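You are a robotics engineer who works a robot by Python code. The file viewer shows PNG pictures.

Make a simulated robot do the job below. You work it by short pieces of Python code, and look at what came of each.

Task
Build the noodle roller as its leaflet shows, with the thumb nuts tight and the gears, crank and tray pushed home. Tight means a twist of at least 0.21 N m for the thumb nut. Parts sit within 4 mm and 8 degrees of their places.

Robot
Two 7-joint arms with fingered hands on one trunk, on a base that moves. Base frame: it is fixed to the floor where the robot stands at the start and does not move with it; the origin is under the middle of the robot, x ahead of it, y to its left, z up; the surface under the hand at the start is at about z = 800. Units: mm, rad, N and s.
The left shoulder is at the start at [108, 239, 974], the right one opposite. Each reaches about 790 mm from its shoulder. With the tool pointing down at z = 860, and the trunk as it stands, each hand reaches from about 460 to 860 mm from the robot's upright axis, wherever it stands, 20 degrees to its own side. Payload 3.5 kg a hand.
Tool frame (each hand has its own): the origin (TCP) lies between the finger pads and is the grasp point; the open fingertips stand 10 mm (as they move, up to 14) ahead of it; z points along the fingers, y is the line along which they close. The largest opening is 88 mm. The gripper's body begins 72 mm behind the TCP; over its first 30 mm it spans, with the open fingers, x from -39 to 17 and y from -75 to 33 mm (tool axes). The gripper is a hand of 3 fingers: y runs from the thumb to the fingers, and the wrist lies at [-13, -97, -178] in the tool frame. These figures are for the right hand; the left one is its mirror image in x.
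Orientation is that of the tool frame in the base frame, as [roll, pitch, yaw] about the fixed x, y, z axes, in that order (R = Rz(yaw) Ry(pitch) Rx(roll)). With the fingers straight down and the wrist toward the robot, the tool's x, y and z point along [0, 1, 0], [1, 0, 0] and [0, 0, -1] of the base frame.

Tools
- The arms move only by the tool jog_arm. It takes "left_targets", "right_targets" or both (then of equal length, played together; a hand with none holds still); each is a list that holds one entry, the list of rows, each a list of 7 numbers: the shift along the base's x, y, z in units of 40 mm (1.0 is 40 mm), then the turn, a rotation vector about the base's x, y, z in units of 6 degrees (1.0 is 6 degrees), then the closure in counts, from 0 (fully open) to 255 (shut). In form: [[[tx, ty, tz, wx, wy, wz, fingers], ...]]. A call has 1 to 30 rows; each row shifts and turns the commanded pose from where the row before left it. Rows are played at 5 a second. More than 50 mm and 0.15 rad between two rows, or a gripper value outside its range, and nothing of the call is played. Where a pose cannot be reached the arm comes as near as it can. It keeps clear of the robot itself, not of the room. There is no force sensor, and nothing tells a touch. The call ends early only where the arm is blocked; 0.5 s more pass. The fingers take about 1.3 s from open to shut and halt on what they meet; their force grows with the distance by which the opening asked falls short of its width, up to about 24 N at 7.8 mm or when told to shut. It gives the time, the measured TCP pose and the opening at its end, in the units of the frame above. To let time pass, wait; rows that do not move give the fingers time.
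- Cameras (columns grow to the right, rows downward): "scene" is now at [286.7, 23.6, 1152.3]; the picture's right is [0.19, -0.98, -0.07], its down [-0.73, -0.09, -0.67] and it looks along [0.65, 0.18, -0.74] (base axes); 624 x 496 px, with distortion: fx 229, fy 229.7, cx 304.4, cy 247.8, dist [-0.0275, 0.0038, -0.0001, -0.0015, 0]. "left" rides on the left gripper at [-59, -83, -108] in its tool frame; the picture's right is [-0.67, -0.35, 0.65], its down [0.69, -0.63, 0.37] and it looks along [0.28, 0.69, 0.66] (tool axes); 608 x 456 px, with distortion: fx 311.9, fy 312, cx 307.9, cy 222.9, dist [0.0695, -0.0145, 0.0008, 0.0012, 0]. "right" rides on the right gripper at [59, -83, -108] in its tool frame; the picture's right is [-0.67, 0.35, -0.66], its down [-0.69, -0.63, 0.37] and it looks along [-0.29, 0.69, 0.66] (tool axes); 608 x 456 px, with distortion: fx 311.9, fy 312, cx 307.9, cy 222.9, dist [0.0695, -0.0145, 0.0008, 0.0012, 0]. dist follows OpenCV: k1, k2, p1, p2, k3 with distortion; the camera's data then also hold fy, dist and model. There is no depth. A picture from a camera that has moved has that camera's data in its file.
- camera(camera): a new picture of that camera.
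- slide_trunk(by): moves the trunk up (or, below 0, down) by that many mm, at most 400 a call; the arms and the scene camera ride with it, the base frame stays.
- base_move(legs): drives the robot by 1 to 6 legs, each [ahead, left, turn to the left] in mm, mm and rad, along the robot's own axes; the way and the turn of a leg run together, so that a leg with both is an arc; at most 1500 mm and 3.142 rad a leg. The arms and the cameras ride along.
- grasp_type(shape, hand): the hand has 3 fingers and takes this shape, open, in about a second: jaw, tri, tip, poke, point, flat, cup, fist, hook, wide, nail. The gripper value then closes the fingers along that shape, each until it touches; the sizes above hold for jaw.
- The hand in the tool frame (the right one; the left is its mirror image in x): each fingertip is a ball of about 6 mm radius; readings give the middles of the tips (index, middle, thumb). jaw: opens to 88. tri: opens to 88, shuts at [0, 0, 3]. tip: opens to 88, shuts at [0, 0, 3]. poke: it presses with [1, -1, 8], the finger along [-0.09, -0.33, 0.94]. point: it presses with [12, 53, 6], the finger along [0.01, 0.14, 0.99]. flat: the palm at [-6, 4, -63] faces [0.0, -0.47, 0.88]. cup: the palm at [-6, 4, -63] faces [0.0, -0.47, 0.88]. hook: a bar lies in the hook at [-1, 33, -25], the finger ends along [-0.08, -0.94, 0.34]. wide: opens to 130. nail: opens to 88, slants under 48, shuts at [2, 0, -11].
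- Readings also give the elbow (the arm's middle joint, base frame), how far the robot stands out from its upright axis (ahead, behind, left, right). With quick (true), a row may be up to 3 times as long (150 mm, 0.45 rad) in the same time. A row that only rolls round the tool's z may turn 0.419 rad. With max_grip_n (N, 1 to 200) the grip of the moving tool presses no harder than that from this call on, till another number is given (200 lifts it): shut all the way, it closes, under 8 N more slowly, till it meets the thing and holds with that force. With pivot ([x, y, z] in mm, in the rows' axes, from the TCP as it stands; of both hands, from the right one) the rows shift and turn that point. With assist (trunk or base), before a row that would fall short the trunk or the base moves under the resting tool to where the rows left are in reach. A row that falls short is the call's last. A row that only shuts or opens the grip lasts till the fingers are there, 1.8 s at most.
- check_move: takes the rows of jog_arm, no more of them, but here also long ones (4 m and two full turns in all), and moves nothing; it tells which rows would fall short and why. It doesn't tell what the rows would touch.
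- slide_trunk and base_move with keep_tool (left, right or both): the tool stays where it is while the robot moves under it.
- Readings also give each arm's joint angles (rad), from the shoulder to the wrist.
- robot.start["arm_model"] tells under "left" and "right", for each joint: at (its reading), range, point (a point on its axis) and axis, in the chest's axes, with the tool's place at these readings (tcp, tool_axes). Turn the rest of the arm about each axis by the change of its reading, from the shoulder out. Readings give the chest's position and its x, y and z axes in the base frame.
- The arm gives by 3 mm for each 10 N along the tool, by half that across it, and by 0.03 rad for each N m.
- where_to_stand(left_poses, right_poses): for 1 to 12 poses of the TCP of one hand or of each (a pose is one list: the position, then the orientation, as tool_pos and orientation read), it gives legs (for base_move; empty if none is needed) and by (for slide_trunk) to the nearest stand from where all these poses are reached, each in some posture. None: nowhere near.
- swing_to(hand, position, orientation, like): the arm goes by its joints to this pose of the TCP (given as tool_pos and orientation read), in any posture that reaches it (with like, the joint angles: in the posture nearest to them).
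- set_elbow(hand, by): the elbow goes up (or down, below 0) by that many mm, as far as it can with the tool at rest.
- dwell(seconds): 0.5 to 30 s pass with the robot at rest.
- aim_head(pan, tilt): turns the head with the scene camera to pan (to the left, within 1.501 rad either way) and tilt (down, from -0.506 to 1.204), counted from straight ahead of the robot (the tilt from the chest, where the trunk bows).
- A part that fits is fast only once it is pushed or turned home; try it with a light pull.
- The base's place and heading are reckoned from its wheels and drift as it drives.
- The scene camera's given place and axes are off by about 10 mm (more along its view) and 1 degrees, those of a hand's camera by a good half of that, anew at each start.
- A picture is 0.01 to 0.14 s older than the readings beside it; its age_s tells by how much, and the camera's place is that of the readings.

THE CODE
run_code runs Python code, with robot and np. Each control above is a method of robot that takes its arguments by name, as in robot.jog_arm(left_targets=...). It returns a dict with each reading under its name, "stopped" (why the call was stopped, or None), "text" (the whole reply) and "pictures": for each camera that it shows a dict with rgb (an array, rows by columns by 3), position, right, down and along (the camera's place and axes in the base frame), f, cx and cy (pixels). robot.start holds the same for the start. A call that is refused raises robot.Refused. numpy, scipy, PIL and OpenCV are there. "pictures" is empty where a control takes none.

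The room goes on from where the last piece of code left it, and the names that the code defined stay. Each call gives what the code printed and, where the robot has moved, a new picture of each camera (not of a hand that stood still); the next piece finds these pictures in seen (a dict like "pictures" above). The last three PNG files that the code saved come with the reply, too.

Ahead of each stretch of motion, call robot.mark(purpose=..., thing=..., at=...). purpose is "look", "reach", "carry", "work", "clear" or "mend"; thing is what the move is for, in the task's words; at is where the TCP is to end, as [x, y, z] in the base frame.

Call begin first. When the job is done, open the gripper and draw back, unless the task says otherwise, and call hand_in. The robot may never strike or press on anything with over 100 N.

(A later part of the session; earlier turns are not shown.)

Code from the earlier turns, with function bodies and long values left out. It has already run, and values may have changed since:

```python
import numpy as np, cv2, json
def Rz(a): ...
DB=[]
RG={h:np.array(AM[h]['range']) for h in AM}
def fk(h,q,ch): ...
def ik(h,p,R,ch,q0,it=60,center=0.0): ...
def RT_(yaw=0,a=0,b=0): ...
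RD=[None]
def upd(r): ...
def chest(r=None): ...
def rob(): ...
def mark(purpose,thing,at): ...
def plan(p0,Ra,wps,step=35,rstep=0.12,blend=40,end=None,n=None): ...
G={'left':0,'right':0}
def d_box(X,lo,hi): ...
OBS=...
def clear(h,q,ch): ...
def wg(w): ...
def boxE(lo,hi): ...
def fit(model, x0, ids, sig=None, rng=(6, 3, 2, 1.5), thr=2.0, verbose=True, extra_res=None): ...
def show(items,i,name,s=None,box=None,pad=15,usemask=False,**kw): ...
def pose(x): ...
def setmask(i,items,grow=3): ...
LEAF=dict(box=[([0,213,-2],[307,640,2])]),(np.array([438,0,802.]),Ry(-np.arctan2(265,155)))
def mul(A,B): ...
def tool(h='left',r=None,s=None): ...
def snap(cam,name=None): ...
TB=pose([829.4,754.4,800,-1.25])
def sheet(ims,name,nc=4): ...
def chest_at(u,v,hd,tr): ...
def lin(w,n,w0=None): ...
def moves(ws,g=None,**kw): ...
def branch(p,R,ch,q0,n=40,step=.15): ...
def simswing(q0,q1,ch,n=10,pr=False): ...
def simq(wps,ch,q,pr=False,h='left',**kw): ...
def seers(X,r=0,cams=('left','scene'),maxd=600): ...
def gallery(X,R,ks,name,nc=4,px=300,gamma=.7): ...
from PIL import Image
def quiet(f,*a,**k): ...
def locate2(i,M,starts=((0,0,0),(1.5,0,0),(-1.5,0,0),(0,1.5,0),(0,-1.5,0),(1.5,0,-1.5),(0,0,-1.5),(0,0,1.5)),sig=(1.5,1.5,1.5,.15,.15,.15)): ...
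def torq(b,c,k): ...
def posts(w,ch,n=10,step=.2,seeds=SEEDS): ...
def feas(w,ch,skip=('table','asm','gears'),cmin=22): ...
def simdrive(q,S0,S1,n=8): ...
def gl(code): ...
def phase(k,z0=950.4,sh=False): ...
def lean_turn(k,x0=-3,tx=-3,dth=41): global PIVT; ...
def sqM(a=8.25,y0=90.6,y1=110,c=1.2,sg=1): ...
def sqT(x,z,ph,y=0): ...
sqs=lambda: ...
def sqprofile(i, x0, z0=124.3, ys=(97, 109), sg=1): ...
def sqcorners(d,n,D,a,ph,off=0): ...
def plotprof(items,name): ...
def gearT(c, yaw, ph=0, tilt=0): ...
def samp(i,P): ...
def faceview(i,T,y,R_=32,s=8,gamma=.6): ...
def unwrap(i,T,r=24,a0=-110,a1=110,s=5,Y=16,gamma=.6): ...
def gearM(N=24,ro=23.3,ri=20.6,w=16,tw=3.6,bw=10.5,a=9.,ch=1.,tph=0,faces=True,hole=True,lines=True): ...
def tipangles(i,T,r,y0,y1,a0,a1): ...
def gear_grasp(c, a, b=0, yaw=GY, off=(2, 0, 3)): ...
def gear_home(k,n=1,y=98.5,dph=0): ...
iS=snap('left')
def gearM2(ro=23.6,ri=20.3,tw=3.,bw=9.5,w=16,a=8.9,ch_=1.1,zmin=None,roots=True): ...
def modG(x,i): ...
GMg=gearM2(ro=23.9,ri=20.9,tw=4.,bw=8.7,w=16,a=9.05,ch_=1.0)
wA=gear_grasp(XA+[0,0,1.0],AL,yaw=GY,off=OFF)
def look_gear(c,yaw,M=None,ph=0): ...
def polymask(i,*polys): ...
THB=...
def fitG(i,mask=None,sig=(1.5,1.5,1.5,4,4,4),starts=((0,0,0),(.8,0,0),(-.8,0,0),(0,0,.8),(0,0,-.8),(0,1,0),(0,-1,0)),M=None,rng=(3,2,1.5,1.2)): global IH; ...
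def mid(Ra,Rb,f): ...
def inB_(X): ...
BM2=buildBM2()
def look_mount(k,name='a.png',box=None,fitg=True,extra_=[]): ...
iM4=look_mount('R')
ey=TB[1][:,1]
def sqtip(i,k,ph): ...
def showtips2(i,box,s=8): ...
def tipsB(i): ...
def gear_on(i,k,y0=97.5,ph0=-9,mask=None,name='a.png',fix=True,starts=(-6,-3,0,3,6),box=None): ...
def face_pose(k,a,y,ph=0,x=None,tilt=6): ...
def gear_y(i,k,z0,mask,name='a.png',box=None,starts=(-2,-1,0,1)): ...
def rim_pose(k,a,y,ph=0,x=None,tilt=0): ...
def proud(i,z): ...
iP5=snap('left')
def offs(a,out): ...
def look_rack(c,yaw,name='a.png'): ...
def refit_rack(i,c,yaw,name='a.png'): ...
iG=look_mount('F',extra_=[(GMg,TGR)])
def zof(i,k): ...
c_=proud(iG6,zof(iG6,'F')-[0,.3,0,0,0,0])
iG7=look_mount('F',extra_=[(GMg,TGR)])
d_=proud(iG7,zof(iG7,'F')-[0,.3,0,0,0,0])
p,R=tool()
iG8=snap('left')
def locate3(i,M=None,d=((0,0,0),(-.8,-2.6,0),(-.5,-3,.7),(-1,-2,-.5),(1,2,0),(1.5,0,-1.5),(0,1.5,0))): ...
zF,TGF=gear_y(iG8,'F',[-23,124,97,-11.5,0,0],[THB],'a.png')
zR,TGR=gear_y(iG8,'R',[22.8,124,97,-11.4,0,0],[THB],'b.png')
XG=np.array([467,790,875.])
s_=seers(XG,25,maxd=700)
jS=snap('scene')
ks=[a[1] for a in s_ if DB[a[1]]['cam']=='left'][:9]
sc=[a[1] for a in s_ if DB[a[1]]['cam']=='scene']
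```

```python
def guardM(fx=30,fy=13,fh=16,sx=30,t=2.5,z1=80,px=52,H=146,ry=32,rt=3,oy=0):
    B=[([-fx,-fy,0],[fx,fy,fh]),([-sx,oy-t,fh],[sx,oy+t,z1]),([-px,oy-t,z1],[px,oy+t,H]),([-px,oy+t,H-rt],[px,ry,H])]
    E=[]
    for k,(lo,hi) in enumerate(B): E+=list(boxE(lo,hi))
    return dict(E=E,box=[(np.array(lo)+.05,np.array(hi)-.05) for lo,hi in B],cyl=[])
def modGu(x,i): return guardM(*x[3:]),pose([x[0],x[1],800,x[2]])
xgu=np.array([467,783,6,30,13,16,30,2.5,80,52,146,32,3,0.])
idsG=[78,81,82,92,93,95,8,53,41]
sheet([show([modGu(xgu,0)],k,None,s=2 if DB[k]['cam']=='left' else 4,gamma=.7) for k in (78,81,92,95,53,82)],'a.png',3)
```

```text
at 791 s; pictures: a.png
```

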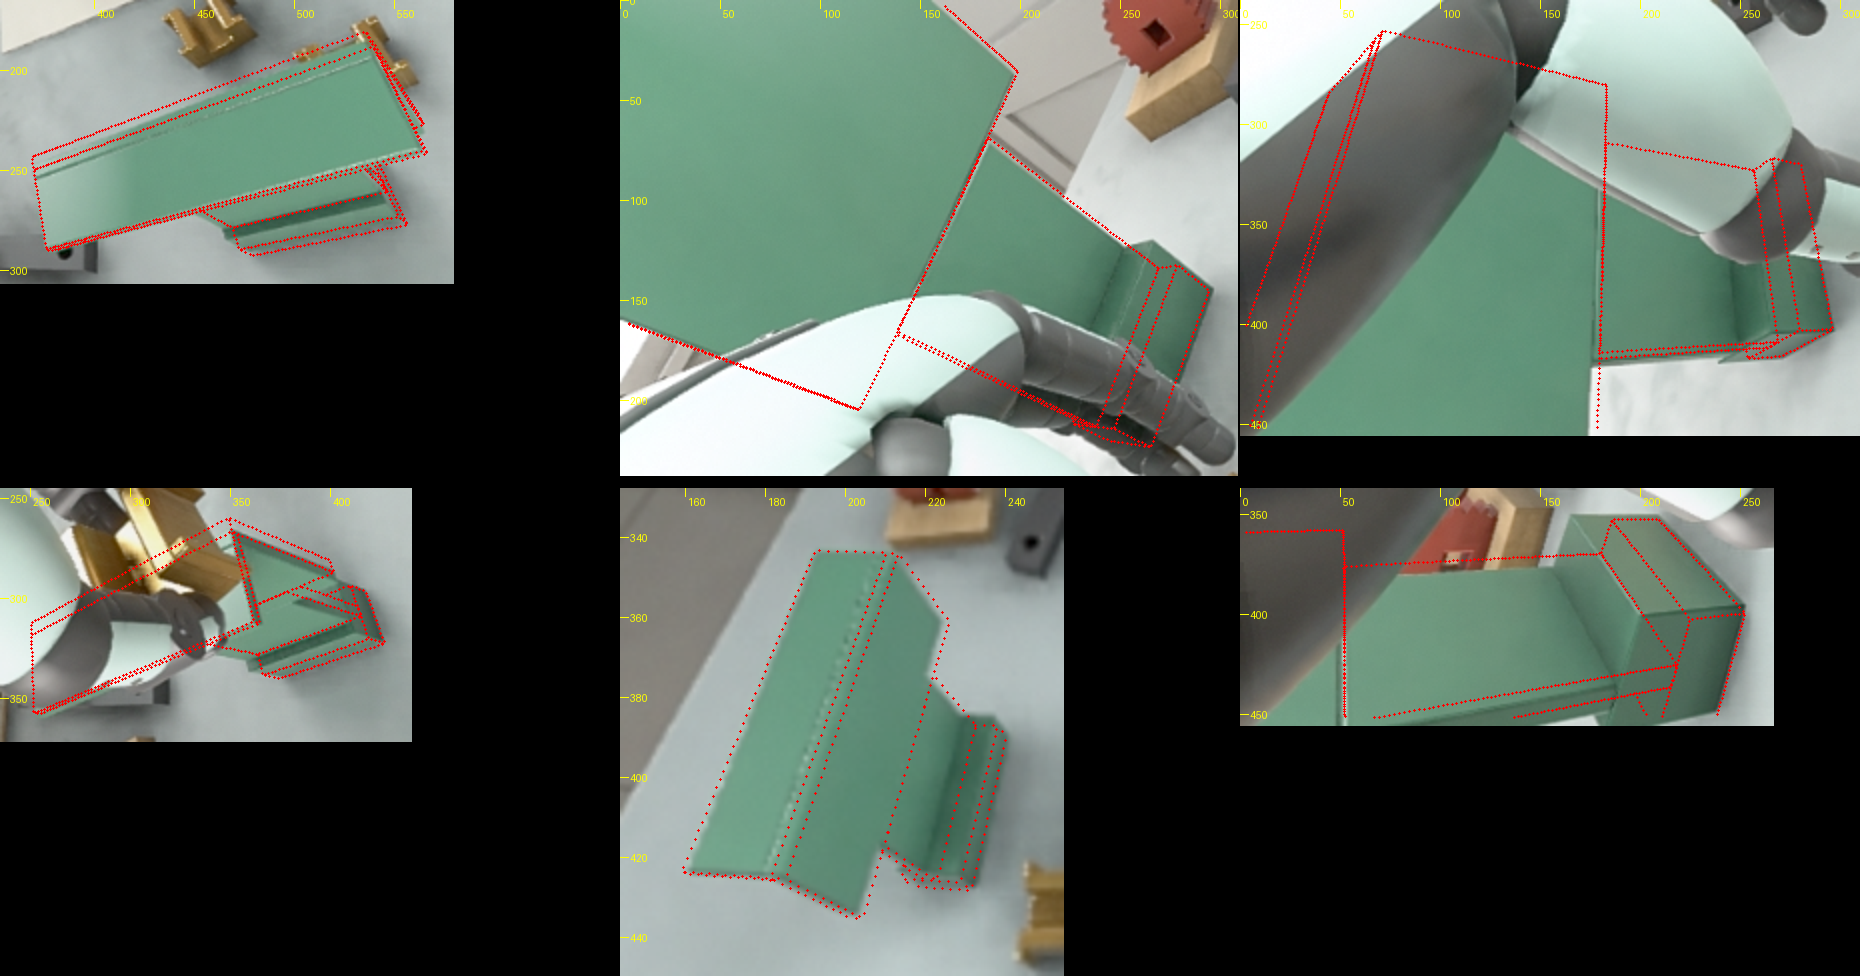

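```python
xgu=np.array([467,783,6,30,13,29,30,2.2,81,52,146,33,3,2.])
for k in (78,81,82,92,93,95): DB[k].pop('mask',None)
polymask(95,[(0,100),(290,220),(340,240),(366,285),(352,300),(352,330),(300,360),(0,456)])
xgu=fit(modGu,xgu,idsG,sig=[3,3,2,2,2,5,2,1,3,2,2,2,1,3],rng=(5,3,2,1.5))
sheet([show([modGu(xgu,0)],k,None,s=2.5 if DB[k]['cam']=='left' else 5,gamma=.7,usemask=True) for k in (78,81,92,95,53,82)],'a.png',3)
```

```text
fit [467.08 780.89   6.46  29.53  13.06  30.32  30.58   2.84  79.63  51.29 146.15  33.98   3.33   5.14] n [477, 177, 234, 172, 194, 115, 172, 232, 218] med 0.26 sd [0.04 0.06 0.05 0.08 0.06 0.08 0.06 0.04 0.03 0.05 0.11 0.09 0.28 0.07]
at 791 s; pictures: none, as the robot has not moved
```

```python
sheet([show([modGu(xgu,0)],k,None,s=2.5 if DB[k]['cam']=='left' else 5,gamma=.7,usemask=True) for k in (78,81,92,95,53,82)],'c.png',3)
# the pocket in the closest pictures
def pocketM(x0=-31.5,x1=31.5,y0=114,y1=141.3,z=26.6,zb=14.6):
    E=[]
    cs=[(x0,y0),(x1,y0),(x1,y1),(x0,y1)]
    for n in range(4):
        a,b=cs[n],cs[(n+1)%4];E+=[np.array([[*a,z],[*b,z]]),np.array([[*a,zb],[*b,zb]]),np.array([[*a,zb],[*a,z]])]
    return dict(E=E,cyl=[],box=[([-100,y1+.05,0],[100,200,z-.05]),([-100,0,0],[100,y0-.05,z-.05]),([-100,0,0],[x0-.05,200,z-.05]),([x1+.05,0,0],[100,200,z-.05])])
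for i in (iG,iG8,iG7,iM4,iP5): locate3(i)
idsP=[iG,iG8,iG7,iM4,iS]
xp=fit(lambda x,i:(pocketM(*x),TB),[-31.5,31.5,114,141.3,26.6,12],idsP,sig=[2,2,2,2,.3,4],rng=(4,2.5,1.5,1.2))
sheet([show([(pocketM(*xp),TB)],k,None,s=5,gamma=.5) for k in idsP],'b.png',3)
```

```text
locate2 [(4.62, [-1.07, -2.62, 1.15, -0.16, -0.04, 0.05]), (4.61, [-1.08, -2.59, 1.2, -0.16, -0.04, 0.05]), (4.61, [-1.06, -2.59, 1.13, -0.16, -0.03, 0.06])]
locate2 [(4.58, [-0.57, -2.97, 1.41, -0.18, -0.1, 0.01]), (4.56, [-0.71, -2.96, 1.46, -0.18, -0.09, -0.01]), (4.56, [-0.67, -2.93, 1.44, -0.18, -0.09, -0.01])]
locate2 [(4.77, [-0.66, -2.82, 0.69, -0.15, -0.12, -0.04]), (4.77, [-0.65, -2.81, 0.68, -0.15, -0.11, -0.03]), (4.77, [-0.67, -2.78, 0.7, -0.15, -0.12, -0.04])]
locate2 [(4.92, [-0.48, -3.16, 0.99, -0.09, 0.1, 0.06]), (4.92, [-0.5, -3.19, 1.0, -0.08, 0.1, 0.05]), (4.92, [-0.49, -3.16, 1.01, -0.08, 0.1, 0.06])]
locate2 [(4.65, [-0.09, -2.45, 0.49, 0.04, 0.07, 0.22]), (4.65, [-0.1, -2.45, 0.5, 0.05, 0.08, 0.22]), (4.64, [-0.11, -2.48, 0.49, 0.04, 0.08, 0.22])]
fit [-30.7   30.34 114.12 141.51  25.48  11.67] n [66, 78, 109, 86, 146] med 0.28 sd [0.13 0.08 0.06 0.1  0.18 0.16]
at 791 s; pictures: none, as the robot has not moved
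```

```python
_sheet=sheet
def sheet(ims,name,nc=4):
    _sheet(ims,name,nc);im=Image.open(name)
    if max(im.size)>1900: f=1900/max(im.size);im.resize((int(im.width*f),int(im.height*f)),Image.LANCZOS).save(name)
sheet([show([modGu(xgu,0)],k,None,s=2.5 if DB[k]['cam']=='left' else 5,gamma=.7,usemask=True) for k in (78,81,92,95,53,82)],'c.png',3)
sheet([show([(pocketM(*xp),TB)],k,None,s=5,gamma=.5) for k in idsP],'b.png',3)
```

```text
at 791 s; pictures: c.png, b.png
```

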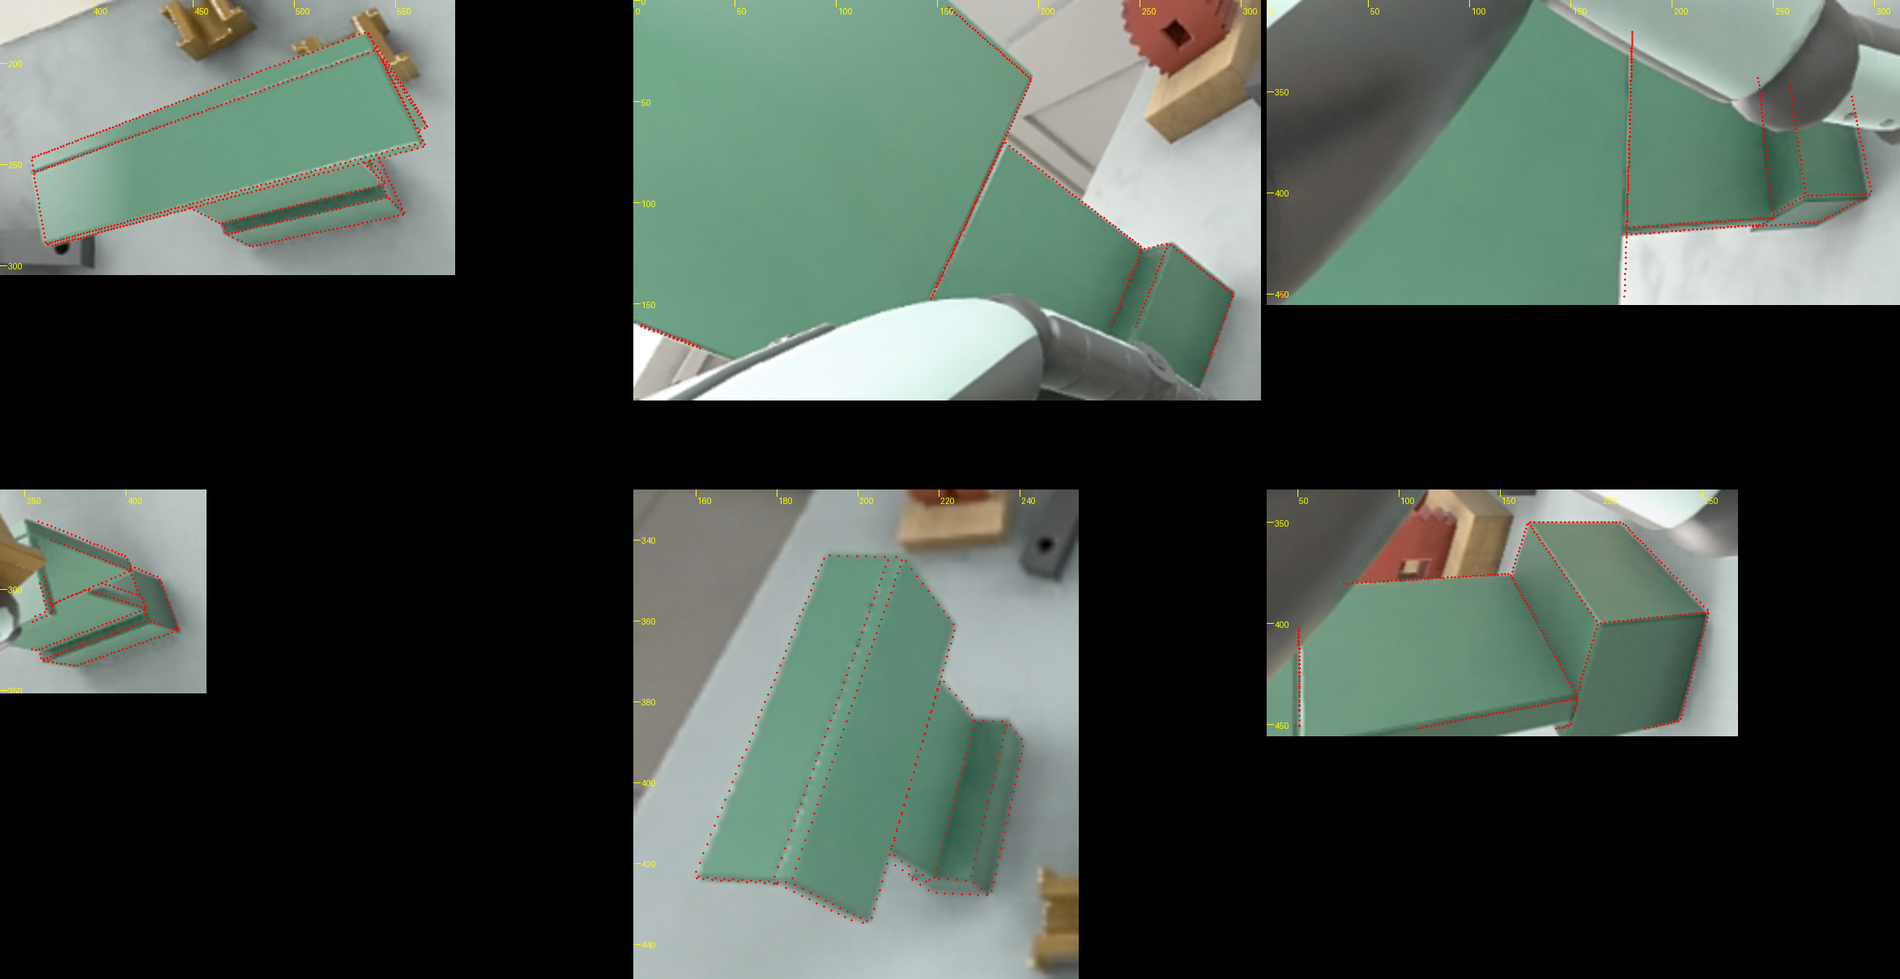

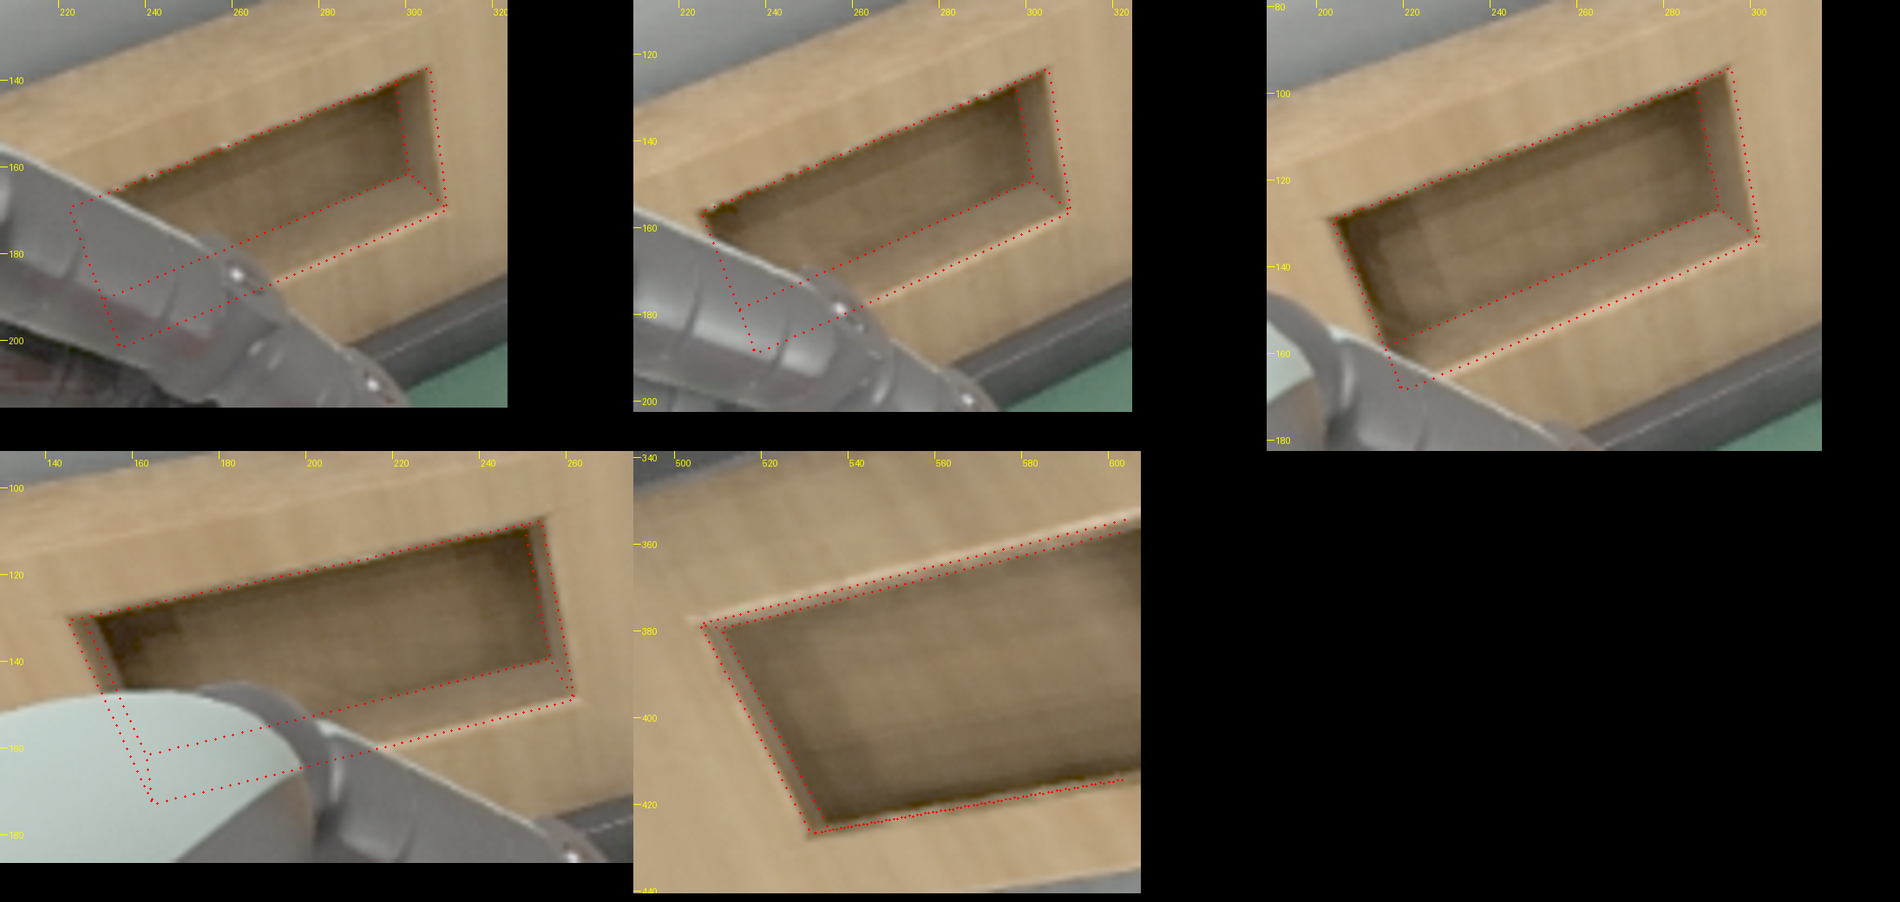

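```python
GUM=guardM(*xgu[3:]);TGU=pose([xgu[0],xgu[1],800,xgu[2]]);TGH=mul(TB,pose([-.2,127.8,11.8,180]))
def guard_grasp(T,a=0,b=0,xo=0,dz=-2.6):
    # thumb on the roof's edge, fingers on the plate; tool in the guard's frame
    R=RT_(-90,a,b);th=np.array([xo,34+5.3,146.1+dz]);w=(th-R@[0,-21,3],R);return mul(T,w)
ch=chest()
for tr in (-287,-200,-125):
  c_=chest_at(*rob(),tr)
  for a,b in ((0,0),(-20,4),(-35,6),(-45,8)):
    o=[]
    for T in (TGU,TGH):
        w=guard_grasp(T,a,b);bb=feas(w,c_,skip=('table','asm','gears','guard'),cmin=15);o.append(None if bb is None else (bb[0].round(2).tolist(),bb[1].round().tolist(),round(float(bb[2]),2)))
    print(tr,a,b,o)
w=guard_grasp((np.zeros(3),np.eye(3)),-35,6);print([(w[0]+w[1]@t).round(1) for t in np.array([[-5,21,3],[9.2,21,3],[0,-21,3]])])
```

```text
-287 0 0 [None, ([1.54, 0.19, 1.99, 1.35, -1.68, -1.18, 1.33], [590.0, 598.0, 1183.0], 0.58)]
-287 -20 4 [([-0.94, 1.15, 0.58, 2.35, 2.28, -1.39, -0.37], [314.0, 1070.0, 1175.0], 0.16), ([0.61, 0.26, 0.77, 1.66, 0.06, -2.15, 1.99], [513.0, 738.0, 975.0], 0.66)]
-287 -35 6 [([-0.8, 1.3, 0.41, 2.19, 2.52, -1.5, -0.31], [365.0, 1064.0, 1181.0], 0.33), ([0.34, 0.37, 0.57, 1.82, 0.3, -2.02, 2.28], [469.0, 810.0, 950.0], 0.69)]
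-287 -45 8 [([-0.59, 1.2, 0.29, 2.08, 2.65, -1.81, -0.07], [375.0, 1053.0, 1133.0], 0.21), ([0.2, 0.41, 0.5, 1.89, 0.28, -1.81, 2.37], [439.0, 842.0, 943.0], 0.62)]
-200 0 0 [None, ([1.83, 0.23, 1.93, 1.54, -1.75, -1.21, 1.16], [610.0, 568.0, 1151.0], 0.63)]
-200 -20 4 [([-1.08, 1.04, 1.08, 2.48, 2.63, -1.6, -0.24], [296.0, 1057.0, 1122.0], 0.04), ([1.86, 0.14, 1.96, 1.84, -1.33, -0.96, 0.83], [593.0, 545.0, 1150.0], 0.54)]
-200 -35 6 [([-1.02, 1.2, 0.95, 2.33, 2.79, -1.71, -0.15], [344.0, 1058.0, 1129.0], 0.07), ([0.62, 0.36, 0.77, 2.01, 0.37, -2.34, 2.13], [534.0, 758.0, 878.0], 0.51)]
-200 -45 8 [None, ([0.35, 0.53, 0.62, 2.08, 0.61, -2.23, 2.47], [495.0, 846.0, 872.0], 0.43)]
-125 0 0 [None, ([-0.09, 2.33, -0.0, 1.53, 2.38, -1.87, 2.73], [562.0, 874.0, 1214.0], 0.23)]
-125 -20 4 [None, ([0.34, 2.41, -0.44, 1.87, 2.04, -1.42, 2.88], [515.0, 892.0, 1240.0], 0.12)]
-125 -35 6 [None, ([0.97, 0.46, 0.91, 2.1, 0.44, -2.67, 2.04], [619.0, 714.0, 841.0], 0.19)]
-125 -45 8 [None, ([0.86, 0.43, 0.93, 2.2, 0.5, -2.5, 2.06], [596.0, 730.0, 816.0], 0.31)]
[array([ -6.6,  -2.5, 142.8]), array([  5. ,  -2.5, 134.6]), array([  0. ,  39.3, 143.5])]
at 791 s; pictures: none, as the robot has not moved
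```

```python
GA_,GB_=-33,6
wG=guard_grasp(TGU,GA_,GB_,xo=8);hG=(wG[0]+[12,0,38],wG[1]);wH=guard_grasp(TGH,GA_,GB_,xo=8)
qa=np.array(RD[0]['left_joint angles']);p,R=tool();print(qa,p,hG[0],wH[0])
B_=[b for b in posts(hG,ch,n=14,step=.2) if b[2]>.12]
B_.sort(key=lambda b:(np.sign(b[0][4]),b[1][2]))
OBS0=dict(OBS)
def carry_path(w0):
    RA=w0[1];o=[(w0[0]+[0,0,45],RA)]
    for f,(u,v) in ((.3,(560,830)),(.65,(650,860)),(.95,(740,875))):
        o.append((np.array([u,v,w0[0][2]+50]),Rz(np.radians(172.3*f))@RA))
    return o+[(wH[0]+8*ey+[0,0,30],wH[1]),(wH[0]+[0,0,22],wH[1]),wH]
for b in B_[::2]:
    print(b[0].round(2),b[1].round(),round(b[2],2),'swing',simswing(qa,b[0],ch,14))
    q_=quiet(simq,[wG],ch,b[0]) if False else simq([wG],ch,b[0]);simq(carry_path(wG),ch,q_)
```

```text
[-0.07  1.72 -0.82  1.44  0.5   0.75 -2.73] [801.87 883.89 930.89] [485.42 799.82 982.16] [823.17 864.26 955.96]
[-0.5   0.96  0.59  2.21  2.7  -2.16  0.26] [ 348. 1035. 1074.] 0.16 swing {'leaf': 81, 'wall': 138, 'sill': 216, 'table': 15, 'guard': 7, 'rib': 164, 'asm': -10, 'gears': -8}
  err 0.0 margin 0.18 j5 {'guard': 3} end [-0.51  0.85  0.52  2.2   2.59 -2.19  0.21] elb [ 326. 1023. 1049.]
  err 0.0 margin 0.13 j4 {'guard': 4, 'asm': -2} end [ 0.2   0.68  0.33  1.83  0.72 -2.21  2.71] elb [472. 896. 983.]
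[-0.63  1.11  0.57  2.2   2.64 -1.9   0.04] [ 353. 1054. 1123.] 0.23 swing {'leaf': 93, 'wall': 140, 'sill': 218, 'table': 21, 'guard': 2, 'rib': 179, 'asm': -8, 'gears': -1}
  err 0.0 margin 0.25 j5 {'guard': 3} end [-0.61  1.02  0.48  2.19  2.51 -1.9  -0.01] elb [ 336. 1047. 1097.]
  err 0.0 margin 0.02 j7 {'guard': 4, 'asm': -2} end [ 0.14  0.93  0.14  1.83  0.96 -2.19  2.97] elb [ 481.  948. 1032.]
[-0.79  1.28  0.58  2.19  2.62 -1.65 -0.17] [ 364. 1063. 1177.] 0.24 swing {'leaf': 102, 'wall': 143, 'sill': 220, 'table': 26, 'guard': -1, 'rib': 191, 'asm': -5, 'gears': -7}
  err 0.0 margin 0.26 j5 {'guard': 3} end [-0.75  1.22  0.44  2.19  2.5  -1.61 -0.22] elb [ 355. 1062. 1155.]
  err 0.0 margin 0.02 j7 {'guard': 4, 'asm': -2} end [ 0.14  0.93  0.14  1.83  0.96 -2.19  2.97] elb [ 481.  948. 1032.]
[-0.99  1.44  0.64  2.18  2.66 -1.44 -0.38] [ 380. 1061. 1230.] 0.17 swing {'leaf': 109, 'wall': 145, 'sill': 223, 'table': 34, 'guard': 4, 'rib': 198, 'asm': 14, 'gears': -7}
  err 0.0 margin 0.17 j1 {'guard': 3} end [-0.92  1.43  0.46  2.18  2.55 -1.34 -0.46] elb [ 381. 1061. 1217.]
  err 0.0 margin 0.02 j1 {'guard': 4, 'asm': -2} end [ 0.14  0.93  0.14  1.83  0.96 -2.19  2.97] elb [ 481.  948. 1032.]
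[ 1.77  2.28 -2.31  2.23  2.68 -1.29 -0.62] [ 394. 1038. 1282.] 0.18 swing {'leaf': 111, 'wall': 118, 'sill': 204, 'table': 77, 'guard': 2, 'rib': 224, 'asm': 26, 'gears': 58}
  err 0.0 margin 0.07 j3 {'guard': 3} end [ 1.79  2.21 -2.5   2.21  2.61 -1.12 -0.77] elb [ 412. 1033. 1281.]
  err 126.9 margin 0.02 j2 {'guard': 4, 'asm': 45} end [-0.98  2.55 -0.32  1.74  2.84  0.26  1.55] elb [ 557.  860. 1349.]
at 791 s; pictures: none, as the robot has not moved
```

```python
import io,contextlib
def simq2(wps,ch,q,skip=()):
    p0,Ra,_,_=fk('left',q,ch);ps=plan(p0,Ra,wps,step=15,rstep=.06);lo,hi=RG['left'].T;worst=0;mm=np.full(7,9.);cl={};tv=0;Q=[]
    for pp,RR in ps:
        qn_,e=ik('left',pp,RR,ch,q);tv+=np.abs(qn_-q).max();q=qn_;worst=max(worst,e);mm=np.minimum(mm,np.minimum(q-lo,hi-q));Q.append(q)
        for k,v in clear('left',q,ch).items(): cl[k]=min(cl.get(k,999),v)
    return dict(q=q,err=round(worst,1),mar=round(float(mm.min()),2),j=int(mm.argmin()+1),cl={k:v for k,v in cl.items() if v<60 and k not in skip},tv=round(tv,1),elb=fk('left',q,ch)[2][3].round(),Q=Q)
def ps_(s): return 'err %s mar %s j%s tv %s %s q %s elb %s'%(s['err'],s['mar'],s['j'],s['tv'],s['cl'],s['q'].round(2).tolist(),s['elb'].tolist())
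for GA_,GB_ in ((-33,6),(-26,5)):
  wG=guard_grasp(TGU,GA_,GB_,xo=8);hG=(wG[0]+[12,0,38],wG[1]);wH=guard_grasp(TGH,GA_,GB_,xo=8)
  for nm,via in (('direct',[(np.array([740,900,975.]),mid(R,hG[1],.3)),(np.array([620,860,1010.]),mid(R,hG[1],.7))]),
               ('via45',[(np.array([740,905,950.]),mid(R,RT_(-80,45,0),.6)),(np.array([690,880,975.]),RT_(-80,30,0)),(np.array([600,840,1000.]),RT_(-82,-12,3))]),
               ('low',[(np.array([740,905,925.]),mid(R,RT_(-80,45,0),.6)),(np.array([700,880,915.]),RT_(-80,20,0)),(np.array([620,840,960.]),RT_(-82,-25,3)),(np.array([550,815,995.]),hG[1])]),
               ('far',[(np.array([770,915,975.]),mid(R,RT_(-80,20,0),.6)),(np.array([740,890,1010.]),RT_(-80,-10,0)),(np.array([620,840,1010.]),RT_(-82,-30,3))])):
    s=simq2(via+[hG],ch,qa);print(GA_,nm,ps_(s))
    s=simq2([wG],ch,s['q']);s=simq2(carry_path(wG),ch,s['q']);print('      carry',ps_(s))
```

```text
-33 direct err 354.8 mar 0.02 j7 tv 6.4 {'leaf': 23, 'table': -1, 'guard': 22, 'asm': 28, 'gears': -7} q [-0.51, 2.53, -0.59, 2.21, -2.48, -1.04, -1.76] elb [508.0, 877.0, 1408.0]
      carry err 0.0 mar 0.02 j2 tv 4.3 {'guard': 4, 'asm': -2} q [-1.01, 2.55, 0.17, 1.73, 1.38, -0.9, -2.73] elb [563.0, 847.0, 1346.0]
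-33 via45 err 0.1 mar 0.02 j2 tv 3.7 {'guard': 22, 'asm': 25, 'gears': 53} q [-0.52, 2.54, -0.59, 2.21, 0.12, 1.05, 0.8] elb [510.0, 873.0, 1408.0]
      carry err 126.9 mar 0.02 j2 tv 4.1 {'guard': 4, 'asm': 45} q [-0.98, 2.55, -0.32, 1.74, 2.84, 0.26, 1.55] elb [557.0, 860.0, 1349.0]
-33 low err 0.1 mar 0.02 j2 tv 4.2 {'guard': 22, 'asm': 28, 'gears': 37} q [-0.52, 2.54, -0.59, 2.21, 0.12, 1.05, 0.79] elb [510.0, 872.0, 1408.0]
      carry err 126.9 mar 0.02 j2 tv 4.1 {'guard': 4, 'asm': 45} q [-0.98, 2.55, -0.32, 1.74, 2.84, 0.26, 1.55] elb [557.0, 860.0, 1349.0]
-33 far err 0.1 mar 0.02 j2 tv 4.2 {'guard': 22, 'asm': 24} q [-0.52, 2.55, -0.59, 2.21, 0.12, 1.05, 0.79] elb [510.0, 872.0, 1408.0]
      carry err 126.9 mar 0.02 j2 tv 4.1 {'guard': 4, 'asm': 45} q [-0.98, 2.55, -0.32, 1.74, 2.84, 0.26, 1.55] elb [557.0, 860.0, 1349.0]
-26 direct err 295.4 mar 0.02 j1 tv 6.1 {'leaf': 10, 'table': 23, 'guard': -2, 'asm': 28, 'gears': 4} q [-0.38, 2.54, -0.71, 2.29, -2.47, -0.92, -1.92] elb [492.0, 883.0, 1421.0]
      carry err 64.5 mar 0.02 j2 tv 5.1 {'guard': 5, 'asm': 1} q [-1.11, 2.37, 0.46, 1.65, 1.55, -1.15, -2.98] elb [554.0, 891.0, 1327.0]
-26 via45 err 0.1 mar 0.02 j2 tv 3.8 {'guard': 24, 'asm': 25, 'gears': 53} q [-0.38, 2.54, -0.71, 2.29, 0.19, 0.92, 0.73] elb [492.0, 881.0, 1421.0]
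      carry err 122.2 mar 0.02 j2 tv 5.7 {'guard': 5, 'asm': 5} q [-1.02, 2.55, 0.18, 1.55, 1.81, -0.85, 2.98] elb [563.0, 846.0, 1345.0]
-26 low err 0.1 mar 0.02 j2 tv 4.2 {'guard': 24, 'asm': 28, 'gears': 37} q [-0.38, 2.54, -0.71, 2.29, 0.19, 0.92, 0.73] elb [492.0, 881.0, 1421.0]
      carry err 122.2 mar 0.02 j2 tv 5.7 {'guard': 5, 'asm': 5} q [-1.02, 2.55, 0.18, 1.55, 1.81, -0.85, 2.98] elb [563.0, 846.0, 1345.0]
-26 far err 0.1 mar 0.02 j2 tv 4.3 {'guard': 24, 'asm': 24} q [-0.39, 2.55, -0.71, 2.29, 0.19, 0.93, 0.73] elb [493.0, 881.0, 1421.0]
      carry err 122.2 mar 0.02 j2 tv 5.7 {'guard': 5, 'asm': 5} q [-1.02, 2.55, 0.18, 1.55, 1.81, -0.85, 2.98] elb [563.0, 846.0, 1345.0]
at 791 s; pictures: none, as the robot has not moved
```

```python
GA_,GB_=-33,6
wG=guard_grasp(TGU,GA_,GB_,xo=8);wH=guard_grasp(TGH,GA_,GB_,xo=8)
res=[]
for d in ((0,20,50),(-30,20,60),(-60,20,70),(-60,20,110),(-100,10,90)):
    s=simq2([(p+d,R)],ch,qa)
    for dh in ((12,0,38),(25,0,55),(45,0,60),(70,10,70)):
        hG=(wG[0]+dh,wG[1])
        for b in [b for b in branch(hG[0],hG[1],ch,np.array([-0.63,1.11,0.57,2.2,2.64,-1.9,0.04]),8,.15) if b[2]>.15][::2]:
            cl=simswing(s['q'],b[0],ch,16);res.append((min(cl.values()),d,dh,b[0].round(2).tolist(),b[1].round().tolist(),round(float(b[2]),2),{k:v for k,v in cl.items() if v<50}))
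res.sort(key=lambda a:-a[0])
for r_ in res[:25]: print(r_)
```

```text
(0, (-60, 20, 110), (12, 0, 38), [-0.96, 1.42, 0.63, 2.18, 2.65, -1.47, -0.35], [377.0, 1062.0, 1223.0], 0.19, {'table': 41, 'guard': 1, 'asm': 4, 'gears': 0})
(-1, (0, 20, 50), (12, 0, 38), [-0.81, 1.3, 0.58, 2.19, 2.63, -1.62, -0.2], [366.0, 1064.0, 1184.0], 0.24, {'table': 38, 'guard': 3, 'asm': 0, 'gears': -1})
(-1, (-30, 20, 60), (25, 0, 55), [-0.81, 1.35, 0.63, 2.16, 2.69, -1.64, -0.19], [376.0, 1062.0, 1195.0], 0.17, {'table': 46, 'guard': 20, 'asm': 5, 'gears': -1})
(-2, (-30, 20, 60), (12, 0, 38), [-0.68, 1.18, 0.57, 2.2, 2.63, -1.8, -0.04], [356.0, 1059.0, 1142.0], 0.24, {'table': 32, 'guard': 6, 'asm': -2, 'gears': -2})
(-2, (-60, 20, 70), (12, 0, 38), [-0.96, 1.42, 0.63, 2.18, 2.65, -1.47, -0.35], [377.0, 1062.0, 1223.0], 0.19, {'table': 29, 'guard': -1, 'asm': -2, 'gears': 1})
(-3, (0, 20, 50), (12, 0, 38), [-0.96, 1.42, 0.63, 2.18, 2.65, -1.47, -0.35], [377.0, 1062.0, 1223.0], 0.19, {'table': 43, 'guard': 5, 'asm': 9, 'gears': -3})
(-3, (-30, 20, 60), (12, 0, 38), [-0.63, 1.11, 0.57, 2.2, 2.64, -1.9, 0.04], [353.0, 1054.0, 1122.0], 0.23, {'table': 30, 'guard': 7, 'asm': -3, 'gears': -1})
(-3, (-60, 20, 110), (12, 0, 38), [-0.81, 1.3, 0.58, 2.19, 2.63, -1.62, -0.2], [366.0, 1064.0, 1184.0], 0.24, {'table': 40, 'guard': 3, 'asm': -3, 'gears': 8})
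(-4, (-30, 20, 60), (25, 0, 55), [-0.67, 1.23, 0.6, 2.16, 2.69, -1.81, -0.03], [369.0, 1059.0, 1154.0], 0.17, {'table': 43, 'guard': 22, 'asm': -4, 'gears': 9})
(-4, (-60, 20, 110), (12, 0, 38), [-0.63, 1.11, 0.57, 2.2, 2.64, -1.9, 0.04], [353.0, 1054.0, 1122.0], 0.23, {'table': 37, 'guard': 1, 'asm': -4, 'gears': 13})
(-4, (-60, 20, 110), (12, 0, 38), [-0.68, 1.18, 0.57, 2.2, 2.63, -1.8, -0.04], [356.0, 1059.0, 1142.0], 0.24, {'table': 38, 'guard': 3, 'asm': -4, 'gears': 10})
(-4, (-60, 20, 110), (25, 0, 55), [-0.81, 1.35, 0.63, 2.16, 2.69, -1.64, -0.19], [376.0, 1062.0, 1195.0], 0.17, {'guard': 19, 'asm': -4, 'gears': 14})
(-6, (0, 20, 50), (25, 0, 55), [-0.81, 1.35, 0.63, 2.16, 2.69, -1.64, -0.19], [376.0, 1062.0, 1195.0], 0.17, {'guard': 21, 'asm': -6, 'gears': 8})
(-7, (-30, 20, 60), (12, 0, 38), [-0.53, 1.0, 0.59, 2.2, 2.68, -2.09, 0.21], [348.0, 1040.0, 1085.0], 0.18, {'table': 29, 'guard': 1, 'asm': -7, 'gears': 0})
(-7, (-30, 20, 60), (12, 0, 38), [-0.81, 1.3, 0.58, 2.19, 2.63, -1.62, -0.2], [366.0, 1064.0, 1184.0], 0.24, {'table': 35, 'guard': 3, 'asm': 7, 'gears': -7})
(-7, (-30, 20, 60), (12, 0, 38), [-0.96, 1.42, 0.63, 2.18, 2.65, -1.47, -0.35], [377.0, 1062.0, 1223.0], 0.19, {'table': 39, 'guard': 4, 'asm': 17, 'gears': -7})
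(-7, (-30, 20, 60), (25, 0, 55), [-0.61, 1.17, 0.6, 2.17, 2.7, -1.9, 0.06], [367.0, 1055.0, 1134.0], 0.17, {'table': 42, 'guard': 21, 'asm': -7, 'gears': 11})
(-7, (-60, 20, 70), (12, 0, 38), [-0.81, 1.3, 0.58, 2.19, 2.63, -1.62, -0.2], [366.0, 1064.0, 1184.0], 0.24, {'table': 26, 'guard': 1, 'asm': -7, 'gears': 0})
(-7, (-60, 20, 70), (25, 0, 55), [-0.81, 1.35, 0.63, 2.16, 2.69, -1.64, -0.19], [376.0, 1062.0, 1195.0], 0.17, {'table': 36, 'guard': 17, 'asm': -7, 'gears': 10})
(-7, (-60, 20, 110), (12, 0, 38), [-0.53, 1.0, 0.59, 2.2, 2.68, -2.09, 0.21], [348.0, 1040.0, 1085.0], 0.18, {'table': 37, 'guard': -4, 'asm': -7, 'gears': 18})
(-7, (-60, 20, 110), (25, 0, 55), [-0.61, 1.17, 0.6, 2.17, 2.7, -1.9, 0.06], [367.0, 1055.0, 1134.0], 0.17, {'table': 48, 'guard': 16, 'asm': -7, 'gears': 21})
(-7, (-60, 20, 110), (25, 0, 55), [-0.67, 1.23, 0.6, 2.16, 2.69, -1.81, -0.03], [369.0, 1059.0, 1154.0], 0.17, {'table': 48, 'guard': 17, 'asm': -7, 'gears': 19})
(-8, (0, 20, 50), (25, 0, 55), [-0.67, 1.23, 0.6, 2.16, 2.69, -1.81, -0.03], [369.0, 1059.0, 1154.0], 0.17, {'table': 46, 'guard': 22, 'asm': -8, 'gears': 16})
(-8, (-60, 20, 70), (12, 0, 38), [-0.63, 1.11, 0.57, 2.2, 2.64, -1.9, 0.04], [353.0, 1054.0, 1122.0], 0.23, {'table': 23, 'guard': 1, 'asm': -8, 'gears': 8})
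(-8, (-60, 20, 70), (12, 0, 38), [-0.53, 1.0, 0.59, 2.2, 2.68, -2.09, 0.21], [348.0, 1040.0, 1085.0], 0.18, {'leaf': 49, 'table': 22, 'guard': -1, 'asm': -8, 'gears': 15})
at 791 s; pictures: none, as the robot has not moved
```

```python
OBS['gears']=lambda P:d_box(P,[585,810,800],[705,905,813]) if False else OBS0['gears'](P)+35
hG=(wG[0]+[12,0,38],wG[1])
br=[b for b in branch(p,R,ch,qa,30,.08) if b[2]>.15]
for z in (1190,1160,1130,1100,1070):
  b=min(br,key=lambda b:abs(b[1][2]-z));print('elbow',b[1].round(),b[0].round(2))
  for nm,via in (('via45',[(np.array([740,905,950.]),mid(R,RT_(-80,45,0),.6)),(np.array([690,880,975.]),RT_(-80,30,0)),(np.array([600,840,1000.]),RT_(-82,-12,3))]),
               ('low',[(np.array([730,900,925.]),mid(R,RT_(-80,45,0),.6)),(np.array([670,875,920.]),RT_(-80,25,0)),(np.array([610,840,960.]),RT_(-82,-20,3)),(np.array([550,815,995.]),hG[1])])):
    s=simq2(via+[hG],ch,b[0]);print('  ',nm,ps_(s))
    s=simq2([wG],ch,s['q']);s=simq2(carry_path(wG),ch,s['q']);print('        carry',ps_(s))
```

```text
elbow [ 454. 1032. 1192.] [-0.33  1.55 -0.33  1.39  0.05  0.67 -2.39]
   via45 err 0.0 mar 0.02 j1 tv 5.2 {'guard': 22, 'asm': 25} q [-1.13, 1.52, 0.71, 2.17, -1.2, 1.34, 1.9] elb [390.0, 1056.0, 1257.0]
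        carry err 80.7 mar 0.02 j1 tv 6.5 {'guard': 4, 'asm': -2} q [0.14, 0.93, 0.14, 1.83, 0.96, -2.19, 2.97] elb [481.0, 948.0, 1032.0]
   low err 0.1 mar 0.02 j1 tv 5.4 {'guard': 22, 'asm': 25} q [-1.13, 1.52, 0.71, 2.17, -1.2, 1.34, 1.9] elb [390.0, 1056.0, 1256.0]
        carry err 80.7 mar 0.02 j1 tv 6.5 {'guard': 4, 'asm': -2} q [0.14, 0.93, 0.14, 1.83, 0.96, -2.19, 2.97] elb [481.0, 948.0, 1032.0]
elbow [ 433. 1039. 1162.] [-0.4   1.42 -0.1   1.38 -0.35  0.66 -2.12]
   via45 err 0.0 mar 0.02 j1 tv 4.6 {'guard': 22, 'asm': 25} q [-1.13, 1.52, 0.71, 2.17, -1.2, 1.34, 1.9] elb [390.0, 1056.0, 1257.0]
        carry err 80.7 mar 0.02 j1 tv 6.5 {'guard': 4, 'asm': -2} q [0.14, 0.93, 0.14, 1.83, 0.96, -2.19, 2.97] elb [481.0, 948.0, 1032.0]
   low err 0.0 mar 0.02 j1 tv 4.8 {'guard': 22, 'asm': 25} q [-1.13, 1.52, 0.71, 2.17, -1.2, 1.34, 1.9] elb [390.0, 1056.0, 1256.0]
        carry err 80.7 mar 0.02 j1 tv 6.5 {'guard': 4, 'asm': -2} q [0.14, 0.93, 0.14, 1.83, 0.96, -2.19, 2.97] elb [481.0, 948.0, 1032.0]
elbow [ 416. 1039. 1132.] [-0.4   1.29  0.07  1.38 -0.71  0.72 -1.9 ]
   via45 err 0.0 mar 0.02 j1 tv 4.4 {'guard': 22, 'asm': 25} q [-1.13, 1.52, 0.71, 2.17, -1.2, 1.34, 1.9] elb [390.0, 1056.0, 1257.0]
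        carry err 80.7 mar 0.02 j1 tv 6.5 {'guard': 4, 'asm': -2} q [0.14, 0.93, 0.14, 1.83, 0.96, -2.19, 2.97] elb [481.0, 948.0, 1032.0]
   low err 0.1 mar 0.02 j1 tv 4.6 {'guard': 22, 'asm': 25} q [-1.13, 1.52, 0.71, 2.17, -1.2, 1.34, 1.9] elb [390.0, 1056.0, 1256.0]
        carry err 80.7 mar 0.02 j1 tv 6.5 {'guard': 4, 'asm': -2} q [0.14, 0.93, 0.14, 1.83, 0.96, -2.19, 2.97] elb [481.0, 948.0, 1032.0]
elbow [ 404. 1034. 1102.] [-0.38  1.16  0.21  1.39 -1.02  0.81 -1.76]
   via45 err 0.1 mar 0.02 j1 tv 4.2 {'guard': 22, 'asm': 25} q [-1.13, 1.52, 0.71, 2.17, -1.2, 1.34, 1.9] elb [390.0, 1056.0, 1257.0]
        carry err 80.7 mar 0.02 j1 tv 6.5 {'guard': 4, 'asm': -2} q [0.14, 0.93, 0.14, 1.83, 0.96, -2.19, 2.97] elb [481.0, 948.0, 1032.0]
   low err 0.1 mar 0.02 j1 tv 4.5 {'guard': 22, 'asm': 25} q [-1.13, 1.52, 0.71, 2.17, -1.2, 1.34, 1.9] elb [390.0, 1056.0, 1256.0]
        carry err 80.7 mar 0.02 j1 tv 6.5 {'guard': 4, 'asm': -2} q [0.14, 0.93, 0.14, 1.83, 0.96, -2.19, 2.97] elb [481.0, 948.0, 1032.0]
elbow [ 401. 1032. 1095.] [-0.37  1.14  0.24  1.39 -1.08  0.84 -1.74]
   via45 err 0.1 mar 0.02 j1 tv 4.2 {'guard': 22, 'asm': 25} q [-1.13, 1.52, 0.71, 2.17, -1.2, 1.34, 1.9] elb [390.0, 1056.0, 1257.0]
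        carry err 80.7 mar 0.02 j1 tv 6.5 {'guard': 4, 'asm': -2} q [0.14, 0.93, 0.14, 1.83, 0.96, -2.19, 2.97] elb [481.0, 948.0, 1032.0]
   low err 0.1 mar 0.02 j1 tv 4.4 {'guard': 22, 'asm': 25} q [-1.13, 1.52, 0.71, 2.17, -1.2, 1.34, 1.9] elb [390.0, 1056.0, 1256.0]
        carry err 80.7 mar 0.02 j1 tv 6.5 {'guard': 4, 'asm': -2} q [0.14, 0.93, 0.14, 1.83, 0.96, -2.19, 2.97] elb [481.0, 948.0, 1032.0]
at 791 s; pictures: none, as the robot has not moved
```

```python
OBS['gears']=lambda P:OBS0['gears'](P)+30
def plen(q0,q1,n=12):
    P=np.array([fk('left',q0+(q1-q0)*f,ch)[0] for f in np.linspace(0,1,n+1)]);return np.linalg.norm(np.diff(P,axis=0),axis=1).sum(),P[:,2].min()
qG,_=ik('left',hG[0],hG[1],ch,np.array([-0.5,0.96,0.59,2.21,2.7,-2.16,0.26]))
res=[]
for d in ((0,0,0),(-30,25,35),(-70,30,60)):
  s0=simq2([(p+d,R)],ch,qa)['q'] if any(d) else qa
  for u in (560,630,690):
    for v in (860,920):
      for z in (960,1020):
        for a in (30,10,-15):
          w=(np.array([u,v,z],float),RT_(-83.5,a,3));q_=simq2([w],ch,qG)
          if q_['mar']<.1 or q_['err']>1: continue
          cl=simswing(s0,q_['q'],ch,12);L,zm=plen(s0,q_['q'])
          res.append((round(L+np.linalg.norm(d)+np.linalg.norm(w[0]-hG[0])),min(cl.values()),d,(u,v,z,a),q_['q'].round(2).tolist(),q_['mar'],round(zm),{k:v for k,v in cl.items() if v<50}))
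res.sort(key=lambda a:a[0])
for r_ in [r_ for r_ in res if r_[1]>=24][:15]: print(r_)
print(len(res),clear('left',qa,ch))
```

```text
93 {'leaf': 276, 'wall': 160, 'sill': 227, 'table': 77, 'guard': 210, 'rib': 372, 'asm': 27, 'gears': 98}
at 791 s; pictures: none, as the robot has not moved
```

```python
for r_ in sorted(res,key=lambda a:-a[1])[:8]: print(r_)
print(qa,qG)
w=(np.array([690,920,1020.]),RT_(-83.5,30,3));q_=simq2([w],ch,qG)['q'];print(q_)
simswing(qa,q_,ch,10,True)
# the carry of gear A, reversed, for comparison
s=simq2([(np.array([800,915,930.]),mid(wA[1],R,.9)),(np.array([690,895,915.]),mid(wA[1],R,.4)),(np.array([625,855,880.]),wA[1])],ch,min(br,key=lambda b:abs(b[1][2]-1165))[0]);print(ps_(s));print(np.array(s['Q'])[::4].round(2))
```

```text
(648, 10, (-30, 25, 35), (690, 920, 960, -15), [-0.04, 1.08, 0.57, 1.33, 2.6, -2.47, -0.19], 0.15, 904, {'asm': 10})
(610, 9, (0, 0, 0), (690, 920, 960, -15), [-0.04, 1.08, 0.57, 1.33, 2.6, -2.47, -0.19], 0.15, 895, {'asm': 9})
(611, 4, (-30, 25, 35), (560, 920, 960, -15), [-0.49, 0.87, 0.84, 1.86, 2.67, -2.41, -0.1], 0.16, 861, {'table': 34, 'asm': 4, 'gears': 41})
(614, 4, (-30, 25, 35), (630, 920, 960, -15), [-0.27, 0.99, 0.71, 1.6, 2.64, -2.43, -0.13], 0.16, 883, {'asm': 4})
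(571, -1, (0, 0, 0), (630, 920, 960, -15), [-0.27, 0.99, 0.71, 1.6, 2.64, -2.43, -0.13], 0.16, 875, {'table': 46, 'asm': -1})
(563, -8, (-30, 25, 35), (560, 860, 960, -15), [-0.42, 0.84, 0.75, 2.02, 2.57, -2.3, 0.01], 0.17, 860, {'table': 34, 'guard': 38, 'asm': -8})
(560, -9, (0, 0, 0), (560, 920, 960, -15), [-0.49, 0.87, 0.84, 1.86, 2.67, -2.41, -0.1], 0.16, 854, {'table': 27, 'asm': -9, 'gears': 35})
(569, -10, (0, 0, 0), (690, 920, 1020, 10), [-0.11, 0.91, 0.93, 1.74, 2.41, -2.43, -0.24], 0.16, 936, {'asm': -10})
[-0.07  1.72 -0.82  1.44  0.5   0.75 -2.73] [-0.5   0.96  0.59  2.21  2.7  -2.16  0.26]
[-0.01  0.63  1.12  1.99  2.2  -2.47 -0.46]
   [797. 884. 936.] [125.  -9.  95.] [ 481. 1016. 1230.] {'leaf': 276, 'wall': 160, 'sill': 227, 'table': 77, 'guard': 210, 'rib': 372, 'asm': 27, 'gears': 98}
   [843. 853. 940.] [-220.    1.   99.] [ 481. 1017. 1201.] {'leaf': 274, 'wall': 117, 'sill': 178, 'table': 81, 'guard': 183, 'rib': 357, 'asm': -6, 'gears': 113}
   [874. 833. 949.] [-206.   14.   98.] [ 480. 1015. 1173.] {'leaf': 259, 'wall': 89, 'sill': 147, 'table': 90, 'guard': 167, 'rib': 335, 'asm': -17, 'gears': 141}
   [888. 821. 959.] [-191.   29.   93.] [ 478. 1012. 1145.] {'leaf': 230, 'wall': 76, 'sill': 130, 'table': 104, 'guard': 162, 'rib': 322, 'asm': -17, 'gears': 162}
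   [887. 813. 970.] [-173.   41.   80.] [ 473. 1006. 1119.] {'leaf': 214, 'wall': 76, 'sill': 113, 'table': 124, 'guard': 160, 'rib': 313, 'asm': -10, 'gears': 178}
   [871. 809. 983.] [-150.   49.   60.] [ 467. 1000. 1093.] {'leaf': 213, 'wall': 91, 'sill': 106, 'table': 148, 'guard': 157, 'rib': 310, 'asm': 3, 'gears': 193}
   [845. 812. 998.] [-127.   49.   37.] [ 459.  991. 1068.] {'leaf': 222, 'wall': 117, 'sill': 116, 'table': 173, 'guard': 141, 'rib': 303, 'asm': 28, 'gears': 205}
   [ 811.  824. 1013.] [-109.   45.   20.] [ 449.  981. 1044.] {'leaf': 210, 'wall': 151, 'sill': 145, 'table': 187, 'guard': 123, 'rib': 301, 'asm': 32, 'gears': 211}
   [ 772.  846. 1024.] [-98.  39.  10.] [ 438.  969. 1021.] {'leaf': 208, 'wall': 188, 'sill': 187, 'table': 162, 'guard': 104, 'rib': 303, 'asm': 40, 'gears': 203}
   [ 731.  879. 1027.] [-91.  34.   5.] [424. 955. 999.] {'leaf': 218, 'wall': 226, 'sill': 236, 'table': 139, 'guard': 85, 'rib': 312, 'asm': 54, 'gears': 195}
   [ 690.  920. 1020.] [-83.  30.   3.] [409. 938. 978.] {'leaf': 240, 'wall': 265, 'sill': 287, 'table': 118, 'guard': 65, 'rib': 333, 'asm': 85, 'gears': 186}
err 0.1 mar 0.15 j1 tv 1.4 {'guard': 36, 'asm': 32, 'gears': 46} q [-0.92, 0.93, 0.32, 2.21, 0.97, -0.3, -0.89] elb [260.0, 1055.0, 1126.0]
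[[-0.4   1.44 -0.12  1.38 -0.27  0.67 -2.14]
 [-0.48  1.44 -0.09  1.37 -0.17  0.69 -2.02]
 [-0.62  1.43 -0.    1.5  -0.03  0.6  -1.89]
 [-0.75  1.41  0.09  1.63  0.11  0.5  -1.77]
 [-0.86  1.37  0.16  1.75  0.25  0.4  -1.65]
 [-0.94  1.33  0.22  1.86  0.38  0.31 -1.53]
 [-1.    1.28  0.27  1.96  0.51  0.22 -1.42]
 [-1.    1.22  0.28  2.04  0.64  0.11 -1.3 ]
 [-0.98  1.14  0.29  2.1   0.76 -0.01 -1.19]
 [-0.96  1.05  0.3   2.16  0.88 -0.15 -1.06]
 [-0.92  0.95  0.31  2.21  0.96 -0.28 -0.91]]
at 791 s; pictures: none, as the robot has not moved
```

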